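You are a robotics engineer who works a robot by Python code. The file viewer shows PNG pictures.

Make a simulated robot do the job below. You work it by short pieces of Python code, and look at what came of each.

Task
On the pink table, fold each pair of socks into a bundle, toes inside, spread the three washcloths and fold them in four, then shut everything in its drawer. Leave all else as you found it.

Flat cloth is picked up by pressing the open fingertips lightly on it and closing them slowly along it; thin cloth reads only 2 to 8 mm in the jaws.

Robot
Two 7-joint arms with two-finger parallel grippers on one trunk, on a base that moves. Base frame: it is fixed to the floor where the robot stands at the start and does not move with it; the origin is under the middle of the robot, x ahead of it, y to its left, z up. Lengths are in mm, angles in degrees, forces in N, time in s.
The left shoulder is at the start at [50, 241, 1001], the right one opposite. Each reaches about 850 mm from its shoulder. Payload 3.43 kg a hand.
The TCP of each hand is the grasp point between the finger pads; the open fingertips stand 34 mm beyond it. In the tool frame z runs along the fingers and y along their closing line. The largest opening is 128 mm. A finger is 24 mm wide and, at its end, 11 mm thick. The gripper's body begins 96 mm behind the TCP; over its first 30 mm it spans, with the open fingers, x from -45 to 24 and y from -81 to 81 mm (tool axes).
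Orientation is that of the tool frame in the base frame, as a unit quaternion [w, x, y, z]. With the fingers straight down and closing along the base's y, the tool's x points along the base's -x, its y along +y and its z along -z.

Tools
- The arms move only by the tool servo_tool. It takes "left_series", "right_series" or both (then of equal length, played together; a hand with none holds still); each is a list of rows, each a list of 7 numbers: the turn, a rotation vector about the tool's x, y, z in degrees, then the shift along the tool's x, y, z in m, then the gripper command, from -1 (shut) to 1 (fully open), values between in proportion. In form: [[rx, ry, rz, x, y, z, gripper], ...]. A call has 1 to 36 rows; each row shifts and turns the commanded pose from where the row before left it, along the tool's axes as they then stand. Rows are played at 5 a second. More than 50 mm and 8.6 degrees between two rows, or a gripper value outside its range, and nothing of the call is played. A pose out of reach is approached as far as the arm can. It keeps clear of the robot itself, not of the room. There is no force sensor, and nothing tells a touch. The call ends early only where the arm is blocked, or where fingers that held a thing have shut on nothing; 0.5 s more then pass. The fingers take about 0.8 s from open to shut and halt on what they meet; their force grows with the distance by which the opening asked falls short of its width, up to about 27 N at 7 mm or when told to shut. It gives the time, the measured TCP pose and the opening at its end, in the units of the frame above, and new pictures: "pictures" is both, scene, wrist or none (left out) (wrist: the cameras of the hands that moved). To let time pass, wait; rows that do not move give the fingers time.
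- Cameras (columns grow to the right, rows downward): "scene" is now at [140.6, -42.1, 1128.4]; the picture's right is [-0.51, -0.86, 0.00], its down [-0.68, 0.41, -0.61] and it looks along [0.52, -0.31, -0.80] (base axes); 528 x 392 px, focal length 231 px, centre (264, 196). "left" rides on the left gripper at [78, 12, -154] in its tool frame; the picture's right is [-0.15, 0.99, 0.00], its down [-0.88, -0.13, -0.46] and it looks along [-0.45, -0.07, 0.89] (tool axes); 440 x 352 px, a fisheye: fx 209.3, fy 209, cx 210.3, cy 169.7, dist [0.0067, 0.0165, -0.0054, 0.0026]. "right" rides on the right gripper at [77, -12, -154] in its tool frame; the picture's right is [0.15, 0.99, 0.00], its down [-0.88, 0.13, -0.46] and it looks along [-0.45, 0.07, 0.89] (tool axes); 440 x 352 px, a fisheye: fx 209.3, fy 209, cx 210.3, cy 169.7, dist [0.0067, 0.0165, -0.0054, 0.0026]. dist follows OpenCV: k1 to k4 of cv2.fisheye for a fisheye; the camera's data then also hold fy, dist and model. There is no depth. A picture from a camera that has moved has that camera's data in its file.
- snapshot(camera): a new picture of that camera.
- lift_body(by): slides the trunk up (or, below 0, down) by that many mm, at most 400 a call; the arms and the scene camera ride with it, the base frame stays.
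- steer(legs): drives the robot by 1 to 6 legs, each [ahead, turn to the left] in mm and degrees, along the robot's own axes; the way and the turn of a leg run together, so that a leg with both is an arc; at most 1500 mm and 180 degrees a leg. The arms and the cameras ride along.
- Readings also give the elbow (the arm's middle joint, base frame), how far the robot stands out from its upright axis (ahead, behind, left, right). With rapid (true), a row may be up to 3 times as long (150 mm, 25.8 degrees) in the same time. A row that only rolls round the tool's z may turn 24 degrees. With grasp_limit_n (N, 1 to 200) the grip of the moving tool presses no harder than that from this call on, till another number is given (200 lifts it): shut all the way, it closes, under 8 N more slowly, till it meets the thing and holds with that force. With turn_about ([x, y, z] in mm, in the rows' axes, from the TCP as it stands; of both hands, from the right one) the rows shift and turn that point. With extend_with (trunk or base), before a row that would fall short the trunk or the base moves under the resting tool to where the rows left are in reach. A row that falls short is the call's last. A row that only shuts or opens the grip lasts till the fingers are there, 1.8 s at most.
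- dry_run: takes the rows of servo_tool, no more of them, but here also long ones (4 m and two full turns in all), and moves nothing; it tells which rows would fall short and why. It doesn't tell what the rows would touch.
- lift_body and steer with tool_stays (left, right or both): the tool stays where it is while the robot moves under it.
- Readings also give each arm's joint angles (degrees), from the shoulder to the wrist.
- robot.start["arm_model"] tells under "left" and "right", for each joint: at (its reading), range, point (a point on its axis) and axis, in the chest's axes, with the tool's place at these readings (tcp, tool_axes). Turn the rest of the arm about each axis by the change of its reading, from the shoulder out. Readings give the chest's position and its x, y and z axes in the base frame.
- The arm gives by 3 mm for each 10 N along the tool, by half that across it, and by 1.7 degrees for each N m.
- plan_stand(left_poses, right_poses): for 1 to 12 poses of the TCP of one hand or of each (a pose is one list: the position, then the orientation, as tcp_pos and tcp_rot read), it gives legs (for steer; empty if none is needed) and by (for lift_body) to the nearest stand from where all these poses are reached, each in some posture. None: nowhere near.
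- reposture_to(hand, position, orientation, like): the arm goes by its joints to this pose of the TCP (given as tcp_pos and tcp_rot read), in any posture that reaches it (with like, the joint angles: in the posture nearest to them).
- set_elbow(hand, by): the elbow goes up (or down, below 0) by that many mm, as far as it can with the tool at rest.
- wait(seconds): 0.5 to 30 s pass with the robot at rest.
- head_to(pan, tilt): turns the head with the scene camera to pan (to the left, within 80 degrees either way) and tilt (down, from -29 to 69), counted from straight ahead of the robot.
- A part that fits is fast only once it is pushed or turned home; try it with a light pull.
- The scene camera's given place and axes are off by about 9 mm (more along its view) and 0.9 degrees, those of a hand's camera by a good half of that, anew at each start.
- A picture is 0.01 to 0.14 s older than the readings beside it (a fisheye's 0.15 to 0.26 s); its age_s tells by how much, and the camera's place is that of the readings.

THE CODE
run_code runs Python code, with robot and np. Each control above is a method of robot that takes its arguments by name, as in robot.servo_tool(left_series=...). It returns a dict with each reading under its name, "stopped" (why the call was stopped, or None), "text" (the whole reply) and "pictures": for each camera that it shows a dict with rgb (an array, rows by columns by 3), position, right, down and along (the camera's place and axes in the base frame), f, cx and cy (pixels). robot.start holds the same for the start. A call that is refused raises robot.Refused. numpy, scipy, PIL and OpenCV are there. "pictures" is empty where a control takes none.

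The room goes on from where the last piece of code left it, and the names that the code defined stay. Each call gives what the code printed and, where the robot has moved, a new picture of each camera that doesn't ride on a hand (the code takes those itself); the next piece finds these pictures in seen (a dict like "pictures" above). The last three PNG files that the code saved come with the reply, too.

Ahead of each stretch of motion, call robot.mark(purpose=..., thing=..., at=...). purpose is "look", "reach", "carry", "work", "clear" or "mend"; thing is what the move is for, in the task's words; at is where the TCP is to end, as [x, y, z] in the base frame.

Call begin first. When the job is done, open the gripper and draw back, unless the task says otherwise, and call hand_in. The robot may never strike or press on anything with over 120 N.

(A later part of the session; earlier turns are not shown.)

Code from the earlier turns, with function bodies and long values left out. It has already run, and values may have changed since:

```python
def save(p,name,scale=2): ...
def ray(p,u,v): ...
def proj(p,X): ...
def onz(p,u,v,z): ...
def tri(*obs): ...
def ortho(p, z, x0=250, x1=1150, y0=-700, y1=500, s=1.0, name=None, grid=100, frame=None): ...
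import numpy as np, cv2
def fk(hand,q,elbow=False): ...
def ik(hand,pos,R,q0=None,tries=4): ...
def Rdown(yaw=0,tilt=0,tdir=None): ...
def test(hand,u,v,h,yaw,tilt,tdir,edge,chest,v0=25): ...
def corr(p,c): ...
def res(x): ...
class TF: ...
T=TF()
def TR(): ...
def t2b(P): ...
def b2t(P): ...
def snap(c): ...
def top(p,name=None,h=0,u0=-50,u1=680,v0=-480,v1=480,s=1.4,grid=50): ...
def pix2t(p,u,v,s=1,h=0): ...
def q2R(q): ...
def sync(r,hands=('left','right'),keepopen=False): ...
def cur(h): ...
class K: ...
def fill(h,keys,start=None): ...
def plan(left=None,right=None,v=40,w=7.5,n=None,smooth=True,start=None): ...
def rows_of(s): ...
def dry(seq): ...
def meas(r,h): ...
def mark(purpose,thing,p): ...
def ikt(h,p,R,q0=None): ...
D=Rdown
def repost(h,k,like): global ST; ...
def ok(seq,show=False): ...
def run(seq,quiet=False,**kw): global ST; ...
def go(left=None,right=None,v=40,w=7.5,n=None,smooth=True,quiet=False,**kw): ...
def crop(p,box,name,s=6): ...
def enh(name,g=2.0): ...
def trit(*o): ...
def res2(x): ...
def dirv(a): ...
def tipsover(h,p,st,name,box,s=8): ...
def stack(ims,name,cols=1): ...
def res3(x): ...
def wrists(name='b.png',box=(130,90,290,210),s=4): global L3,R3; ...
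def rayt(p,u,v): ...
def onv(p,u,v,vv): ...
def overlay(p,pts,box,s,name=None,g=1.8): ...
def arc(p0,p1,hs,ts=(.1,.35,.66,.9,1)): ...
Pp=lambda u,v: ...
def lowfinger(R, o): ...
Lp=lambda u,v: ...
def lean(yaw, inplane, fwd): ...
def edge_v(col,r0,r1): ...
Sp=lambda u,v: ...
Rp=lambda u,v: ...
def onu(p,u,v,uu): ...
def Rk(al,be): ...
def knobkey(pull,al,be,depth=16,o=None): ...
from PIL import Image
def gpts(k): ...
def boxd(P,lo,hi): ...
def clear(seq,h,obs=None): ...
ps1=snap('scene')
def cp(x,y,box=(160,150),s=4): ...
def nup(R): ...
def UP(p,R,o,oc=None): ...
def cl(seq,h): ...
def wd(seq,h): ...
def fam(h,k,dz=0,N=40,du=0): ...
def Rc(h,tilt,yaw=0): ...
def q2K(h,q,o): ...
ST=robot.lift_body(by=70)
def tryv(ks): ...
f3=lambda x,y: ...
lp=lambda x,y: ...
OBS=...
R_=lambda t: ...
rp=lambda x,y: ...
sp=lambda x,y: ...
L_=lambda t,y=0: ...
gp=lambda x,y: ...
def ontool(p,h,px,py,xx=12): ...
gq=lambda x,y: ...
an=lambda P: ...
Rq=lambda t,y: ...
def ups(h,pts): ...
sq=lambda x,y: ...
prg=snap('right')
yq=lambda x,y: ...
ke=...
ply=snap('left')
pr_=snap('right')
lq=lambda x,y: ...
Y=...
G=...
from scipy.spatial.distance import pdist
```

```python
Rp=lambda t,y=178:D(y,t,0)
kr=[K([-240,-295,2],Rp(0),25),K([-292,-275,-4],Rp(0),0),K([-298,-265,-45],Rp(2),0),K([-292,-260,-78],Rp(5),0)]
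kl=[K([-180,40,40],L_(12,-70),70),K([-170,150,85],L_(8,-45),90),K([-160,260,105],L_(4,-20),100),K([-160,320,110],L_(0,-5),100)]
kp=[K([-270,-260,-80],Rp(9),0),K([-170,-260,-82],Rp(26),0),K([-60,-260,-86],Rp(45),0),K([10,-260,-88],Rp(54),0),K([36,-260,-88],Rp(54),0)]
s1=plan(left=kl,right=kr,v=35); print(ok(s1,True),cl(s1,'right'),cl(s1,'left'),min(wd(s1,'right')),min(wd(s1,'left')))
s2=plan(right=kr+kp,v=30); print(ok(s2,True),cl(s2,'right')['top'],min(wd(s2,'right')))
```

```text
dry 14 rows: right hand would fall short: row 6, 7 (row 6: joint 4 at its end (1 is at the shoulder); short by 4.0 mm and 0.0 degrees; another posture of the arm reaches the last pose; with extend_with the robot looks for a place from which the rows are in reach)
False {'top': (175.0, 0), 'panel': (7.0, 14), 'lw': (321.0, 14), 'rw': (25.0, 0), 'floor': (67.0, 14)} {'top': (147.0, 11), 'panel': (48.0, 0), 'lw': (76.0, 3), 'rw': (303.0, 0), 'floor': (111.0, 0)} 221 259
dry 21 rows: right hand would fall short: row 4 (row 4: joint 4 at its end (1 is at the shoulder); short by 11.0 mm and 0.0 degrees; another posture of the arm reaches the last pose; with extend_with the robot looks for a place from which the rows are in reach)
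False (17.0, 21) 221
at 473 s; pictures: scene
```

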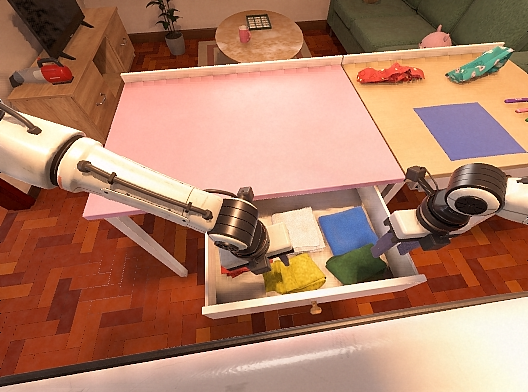

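```python
kr=[K([-240,-295,-6],D(176,10,90),22),K([-294,-272,-10],D(174,18,90),0),K([-299,-258,-48],D(174,18,85),0),K([-293,-250,-78],D(174,17,72),0)]
kp=[K([-270,-250,-80],D(174,18,56),0),K([-170,-250,-82],D(175,29,22),0),K([-60,-250,-86],D(177,45,6),0),K([10,-250,-88],Rp(54),0),K([36,-250,-88],Rp(54),0)]
s1=plan(left=kl,right=kr,v=35); a=ok(s1,True); print(cl(s1,'right'),min(wd(s1,'right')))
s2=plan(right=kr+kp,v=30); b=ok(s2,True); print(cl(s2,'right')['top'],min(wd(s2,'right')))
print([round(float(boxd(gpts(k)[0],*OBS['panel']).min())) for k in s1['right']])
if a and b:
    mark('reach','drawer',[-285,-250,-78])
    r=run(s1)
    ps9=snap('scene'); crop(ps9,(190,175,440,330),'s.png',5)
    prg=snap('right'); save(prg,'r.png',2)
```

```text
dry 14 rows: every row is in reach
{'top': (175.0, 0), 'panel': (7.0, 14), 'lw': (354.0, 14), 'rw': (25.0, 0), 'floor': (65.0, 14)} 263
dry 21 rows: every row is in reach
(17.0, 21) 264
[46, 33, 24, 20, 20, 19, 18, 19, 17, 14, 13, 13, 12, 10, 7]
left t 476.1 tip [-159.2  320.3  109.7] err [ 0.8  0.3 -0.3] rot err 0.5 open 100.8 q [110, 73, -122, 131, 86, -76, -38]
right t 476.1 tip [-292.7 -249.3  -77.2] err [0.3 0.7 0.8] rot err 0.3 open 0.0 q [-5, 84, -58, 131, 39, -37, -112]
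at 476 s; pictures: scene, s.png, r.png
```

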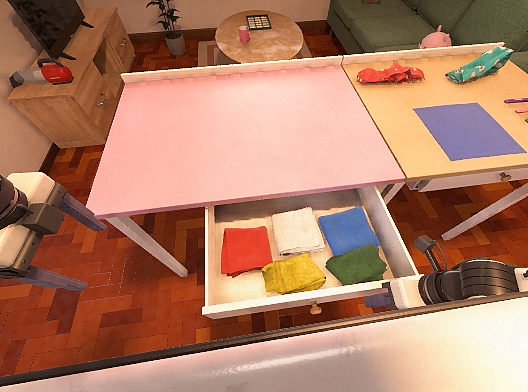

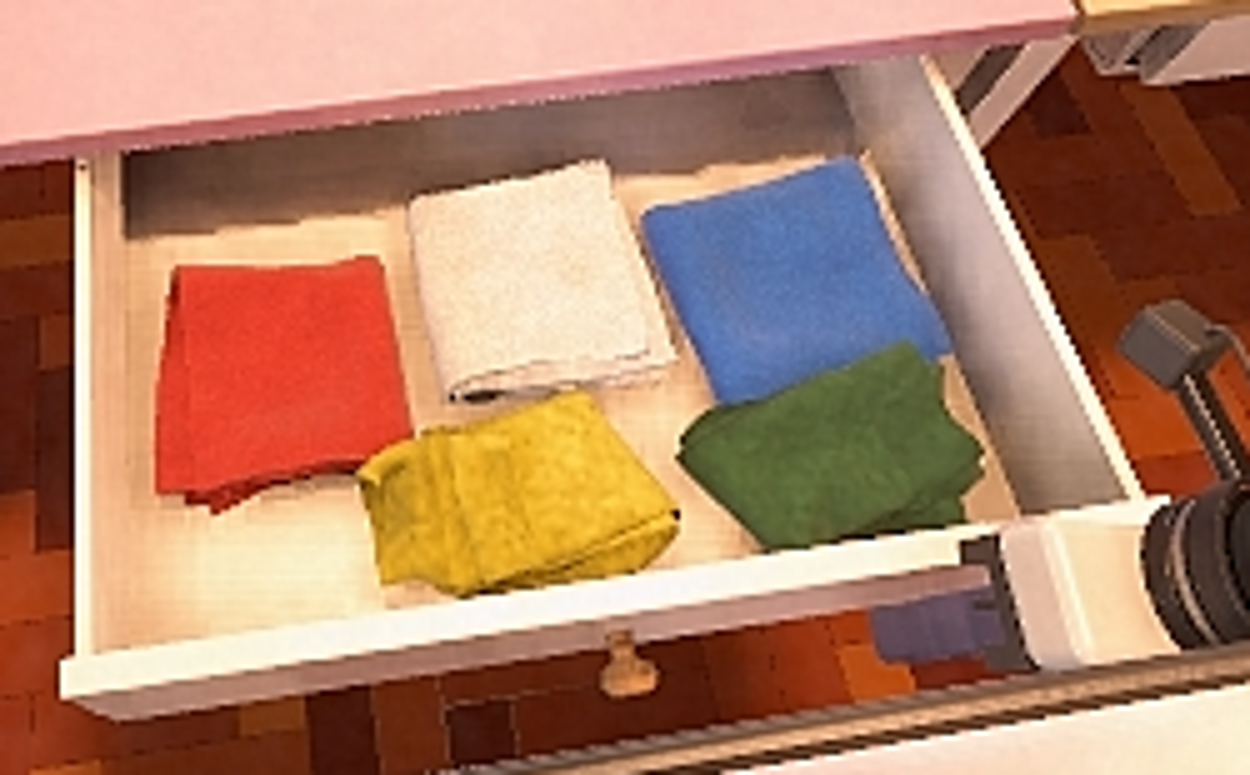

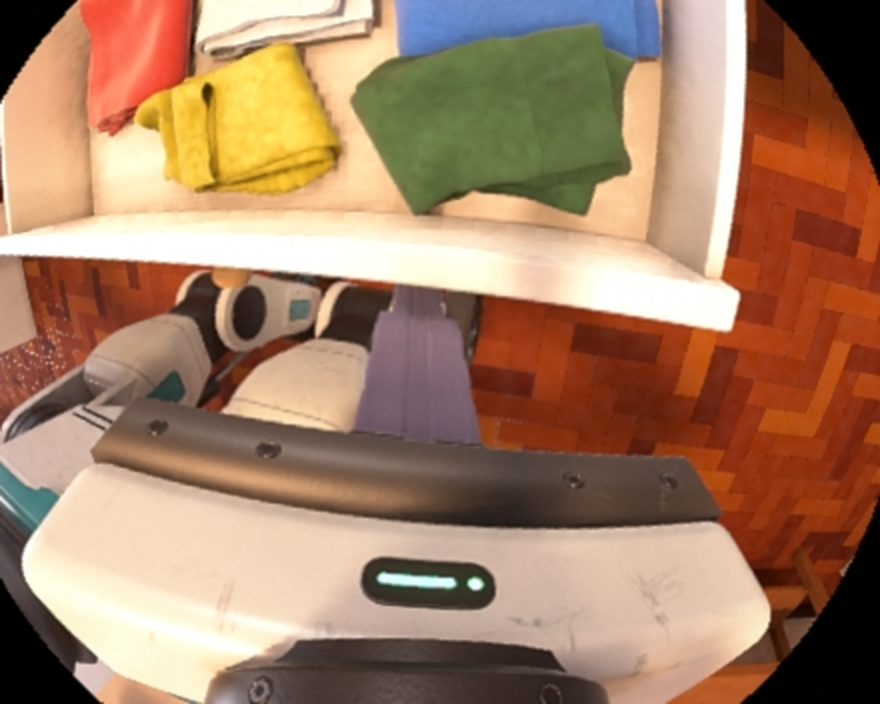

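```python
mark('work','drawer',[26,-250,-88])
r=go(right=kp[:4],v=[12,24,24,20])
ps9=snap('scene'); crop(ps9,(190,155,440,290),'s.png',5)
```

```text
right t 479.9 tip [   2. -250.  -89.] err [-8.  0. -1.] rot err 0.7 open 0.0 q [2, 46, -48, 101, -26, -42, -96]
at 480 s; pictures: scene, s.png
```

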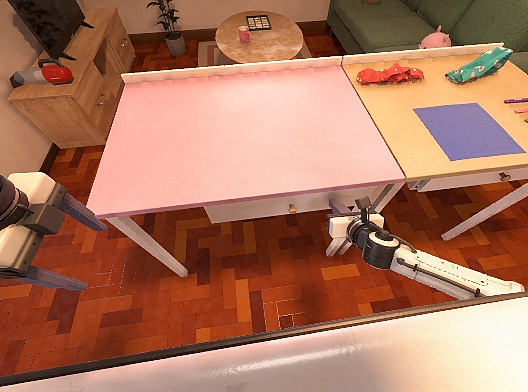

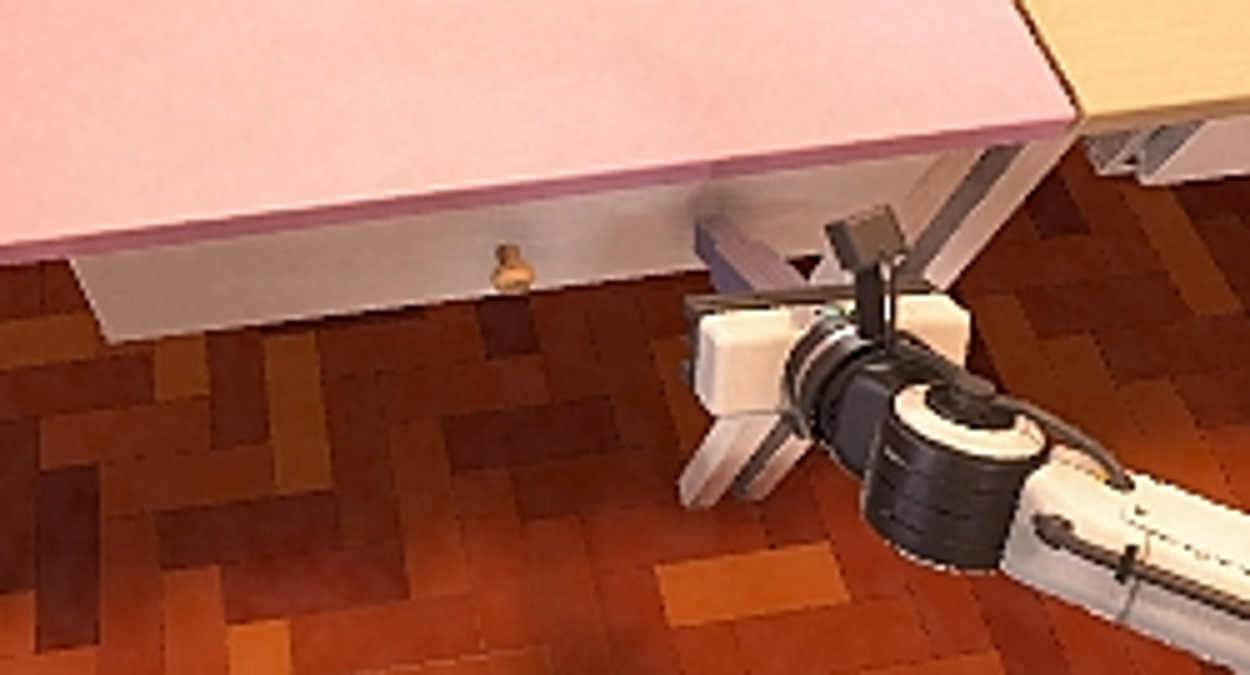

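```python
for uu in (36,40,44):
    r=go(right=[K([uu,-250,-88],Rp(54),0)],v=9)
    e=meas(r,'right')-cur('right').p
    if e[0]<-11: break
ps9=snap('scene'); crop(ps9,(190,155,440,290),'s.png',5)
```

```text
right t 480.8 tip [  23.3 -249.7  -89.6] err [-12.7   0.3  -1.6] rot err 1.1 open 0.0 q [6, 45, -49, 98, -22, -41, -99]
at 481 s; pictures: scene, s.png
```

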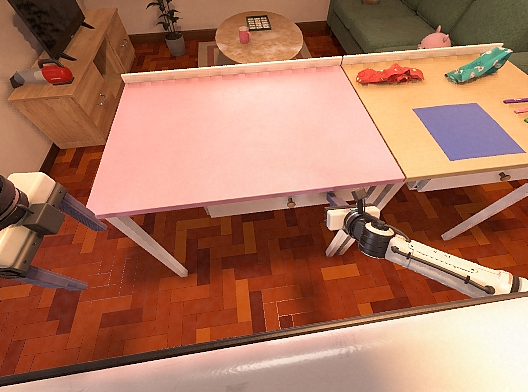

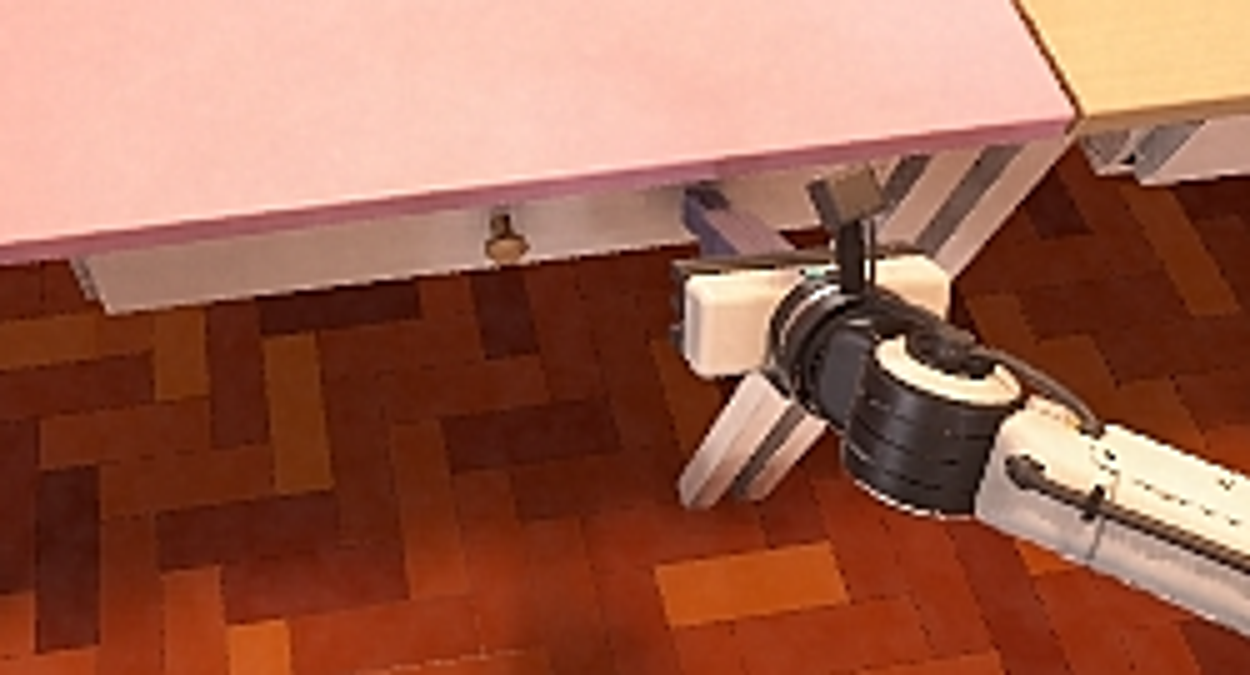

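```python
print('now ',b2t(onz(ps9,190+505/5-.5,155+249/5-.5,T.o[2]-91)).round(1))
print('then',b2t(onz(ps1,278+312/20-.5,172+410/20-.5,T.o[2]-91)).round(1))
mark('clear','drawer',[-120,-300,-20])
r=go(right=[K([-10,-252,-86],Rp(53),0),K([-80,-285,-55],D(172,42,8),70),K([-120,-320,-10],D(165,30,20),110)],v=[25,35,35])
ps9=snap('scene'); Image.fromarray(ps9['rgb']).resize((1320,980),Image.LANCZOS).save('s.png')
print('after',b2t(onz(ps9,190+505/5-.5,155+249/5-.5,T.o[2]-91)).round(1))
crop(ps9,(270,180,320,220),'k.png',16)
prg=snap('right'); save(prg,'r.png',2)
```

```text
now  [   7.4 -118.5  -91. ]
then [   7.2 -118.9  -91. ]
right t 483.0 tip [-119.2 -319.8   -9.7] err [0.8 0.2 0.3] rot err 0.1 open 110.0 q [0, 89, -46, 126, 30, -30, -97]
after [   7.9 -118.   -91. ]
at 483 s; pictures: scene, s.png, k.png, r.png
```

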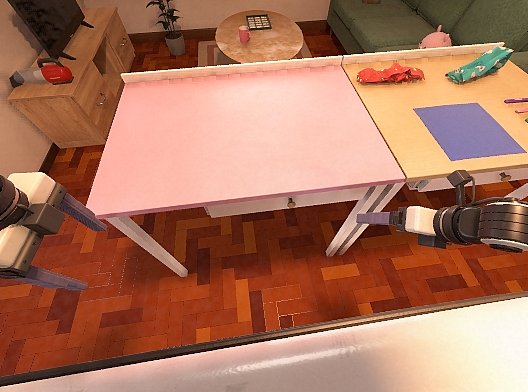

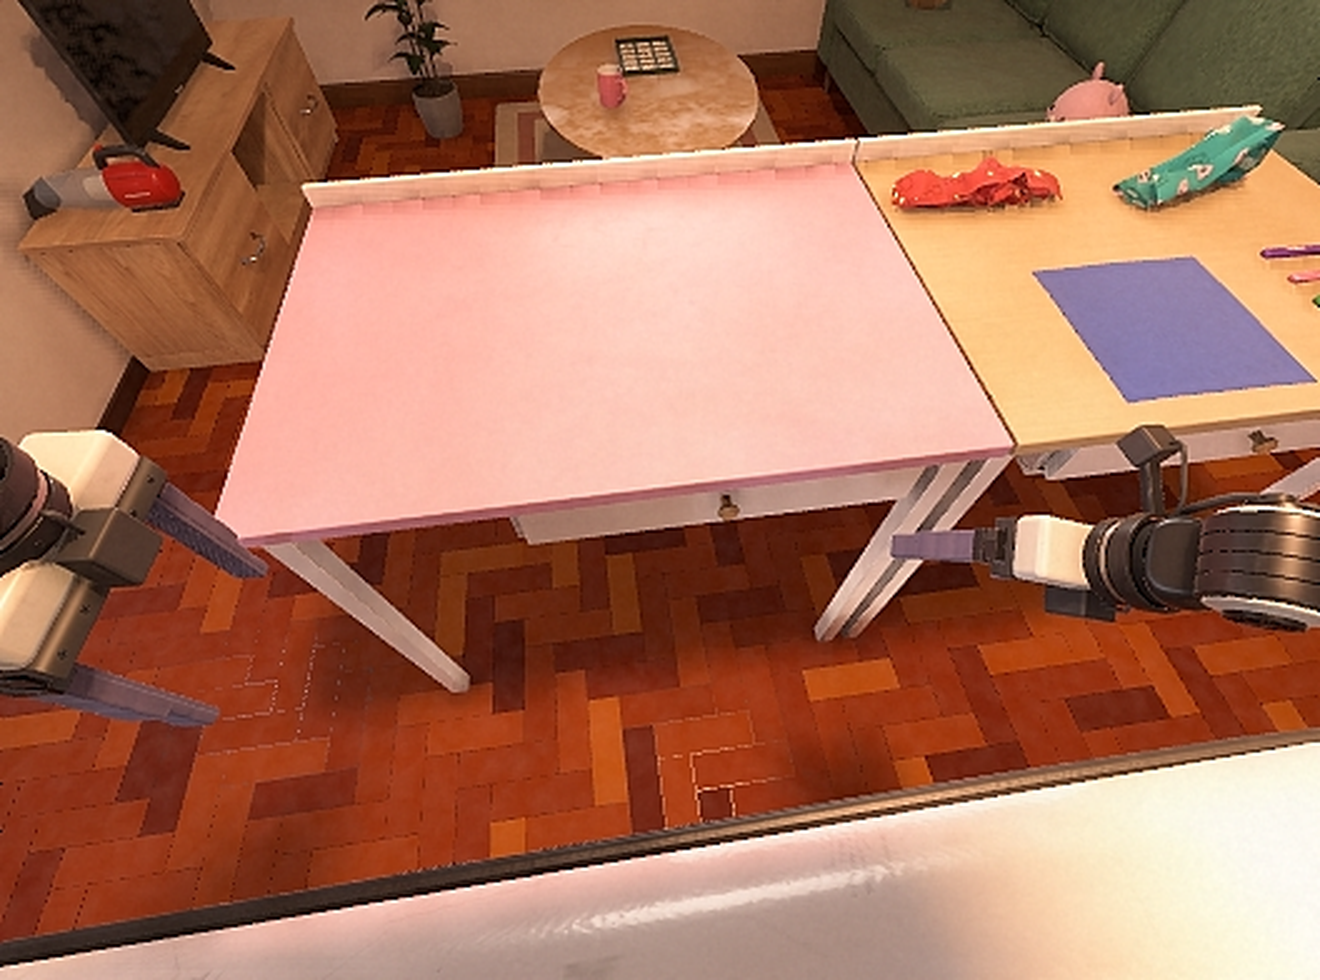

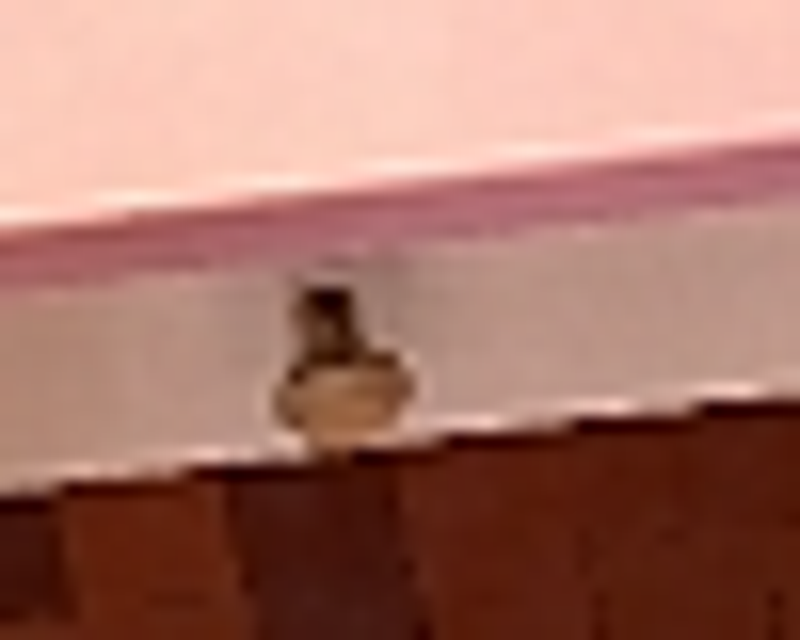

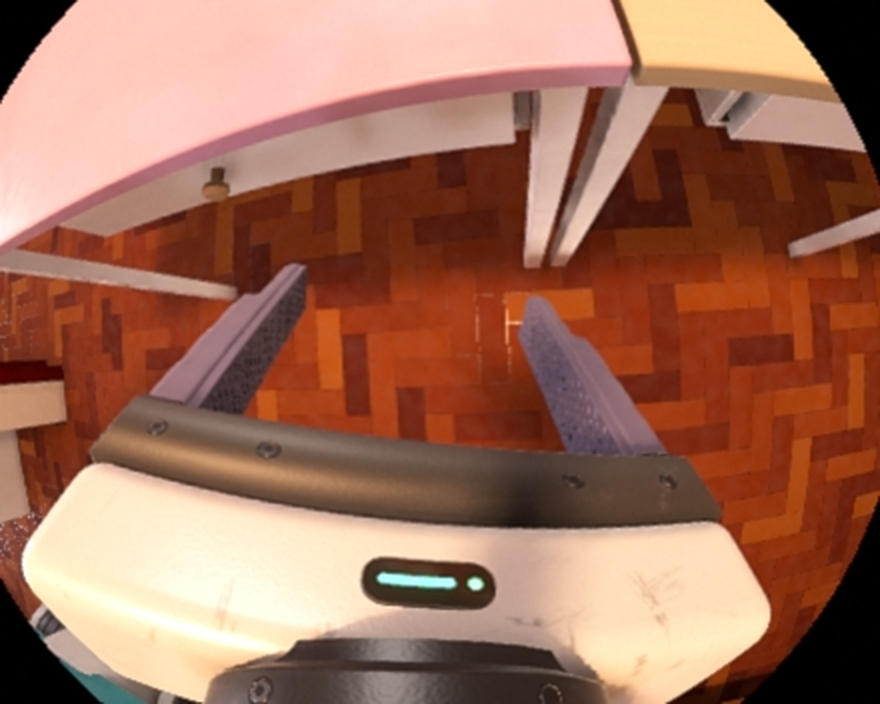

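Request:
hand_in()

```text
Handed in.
```

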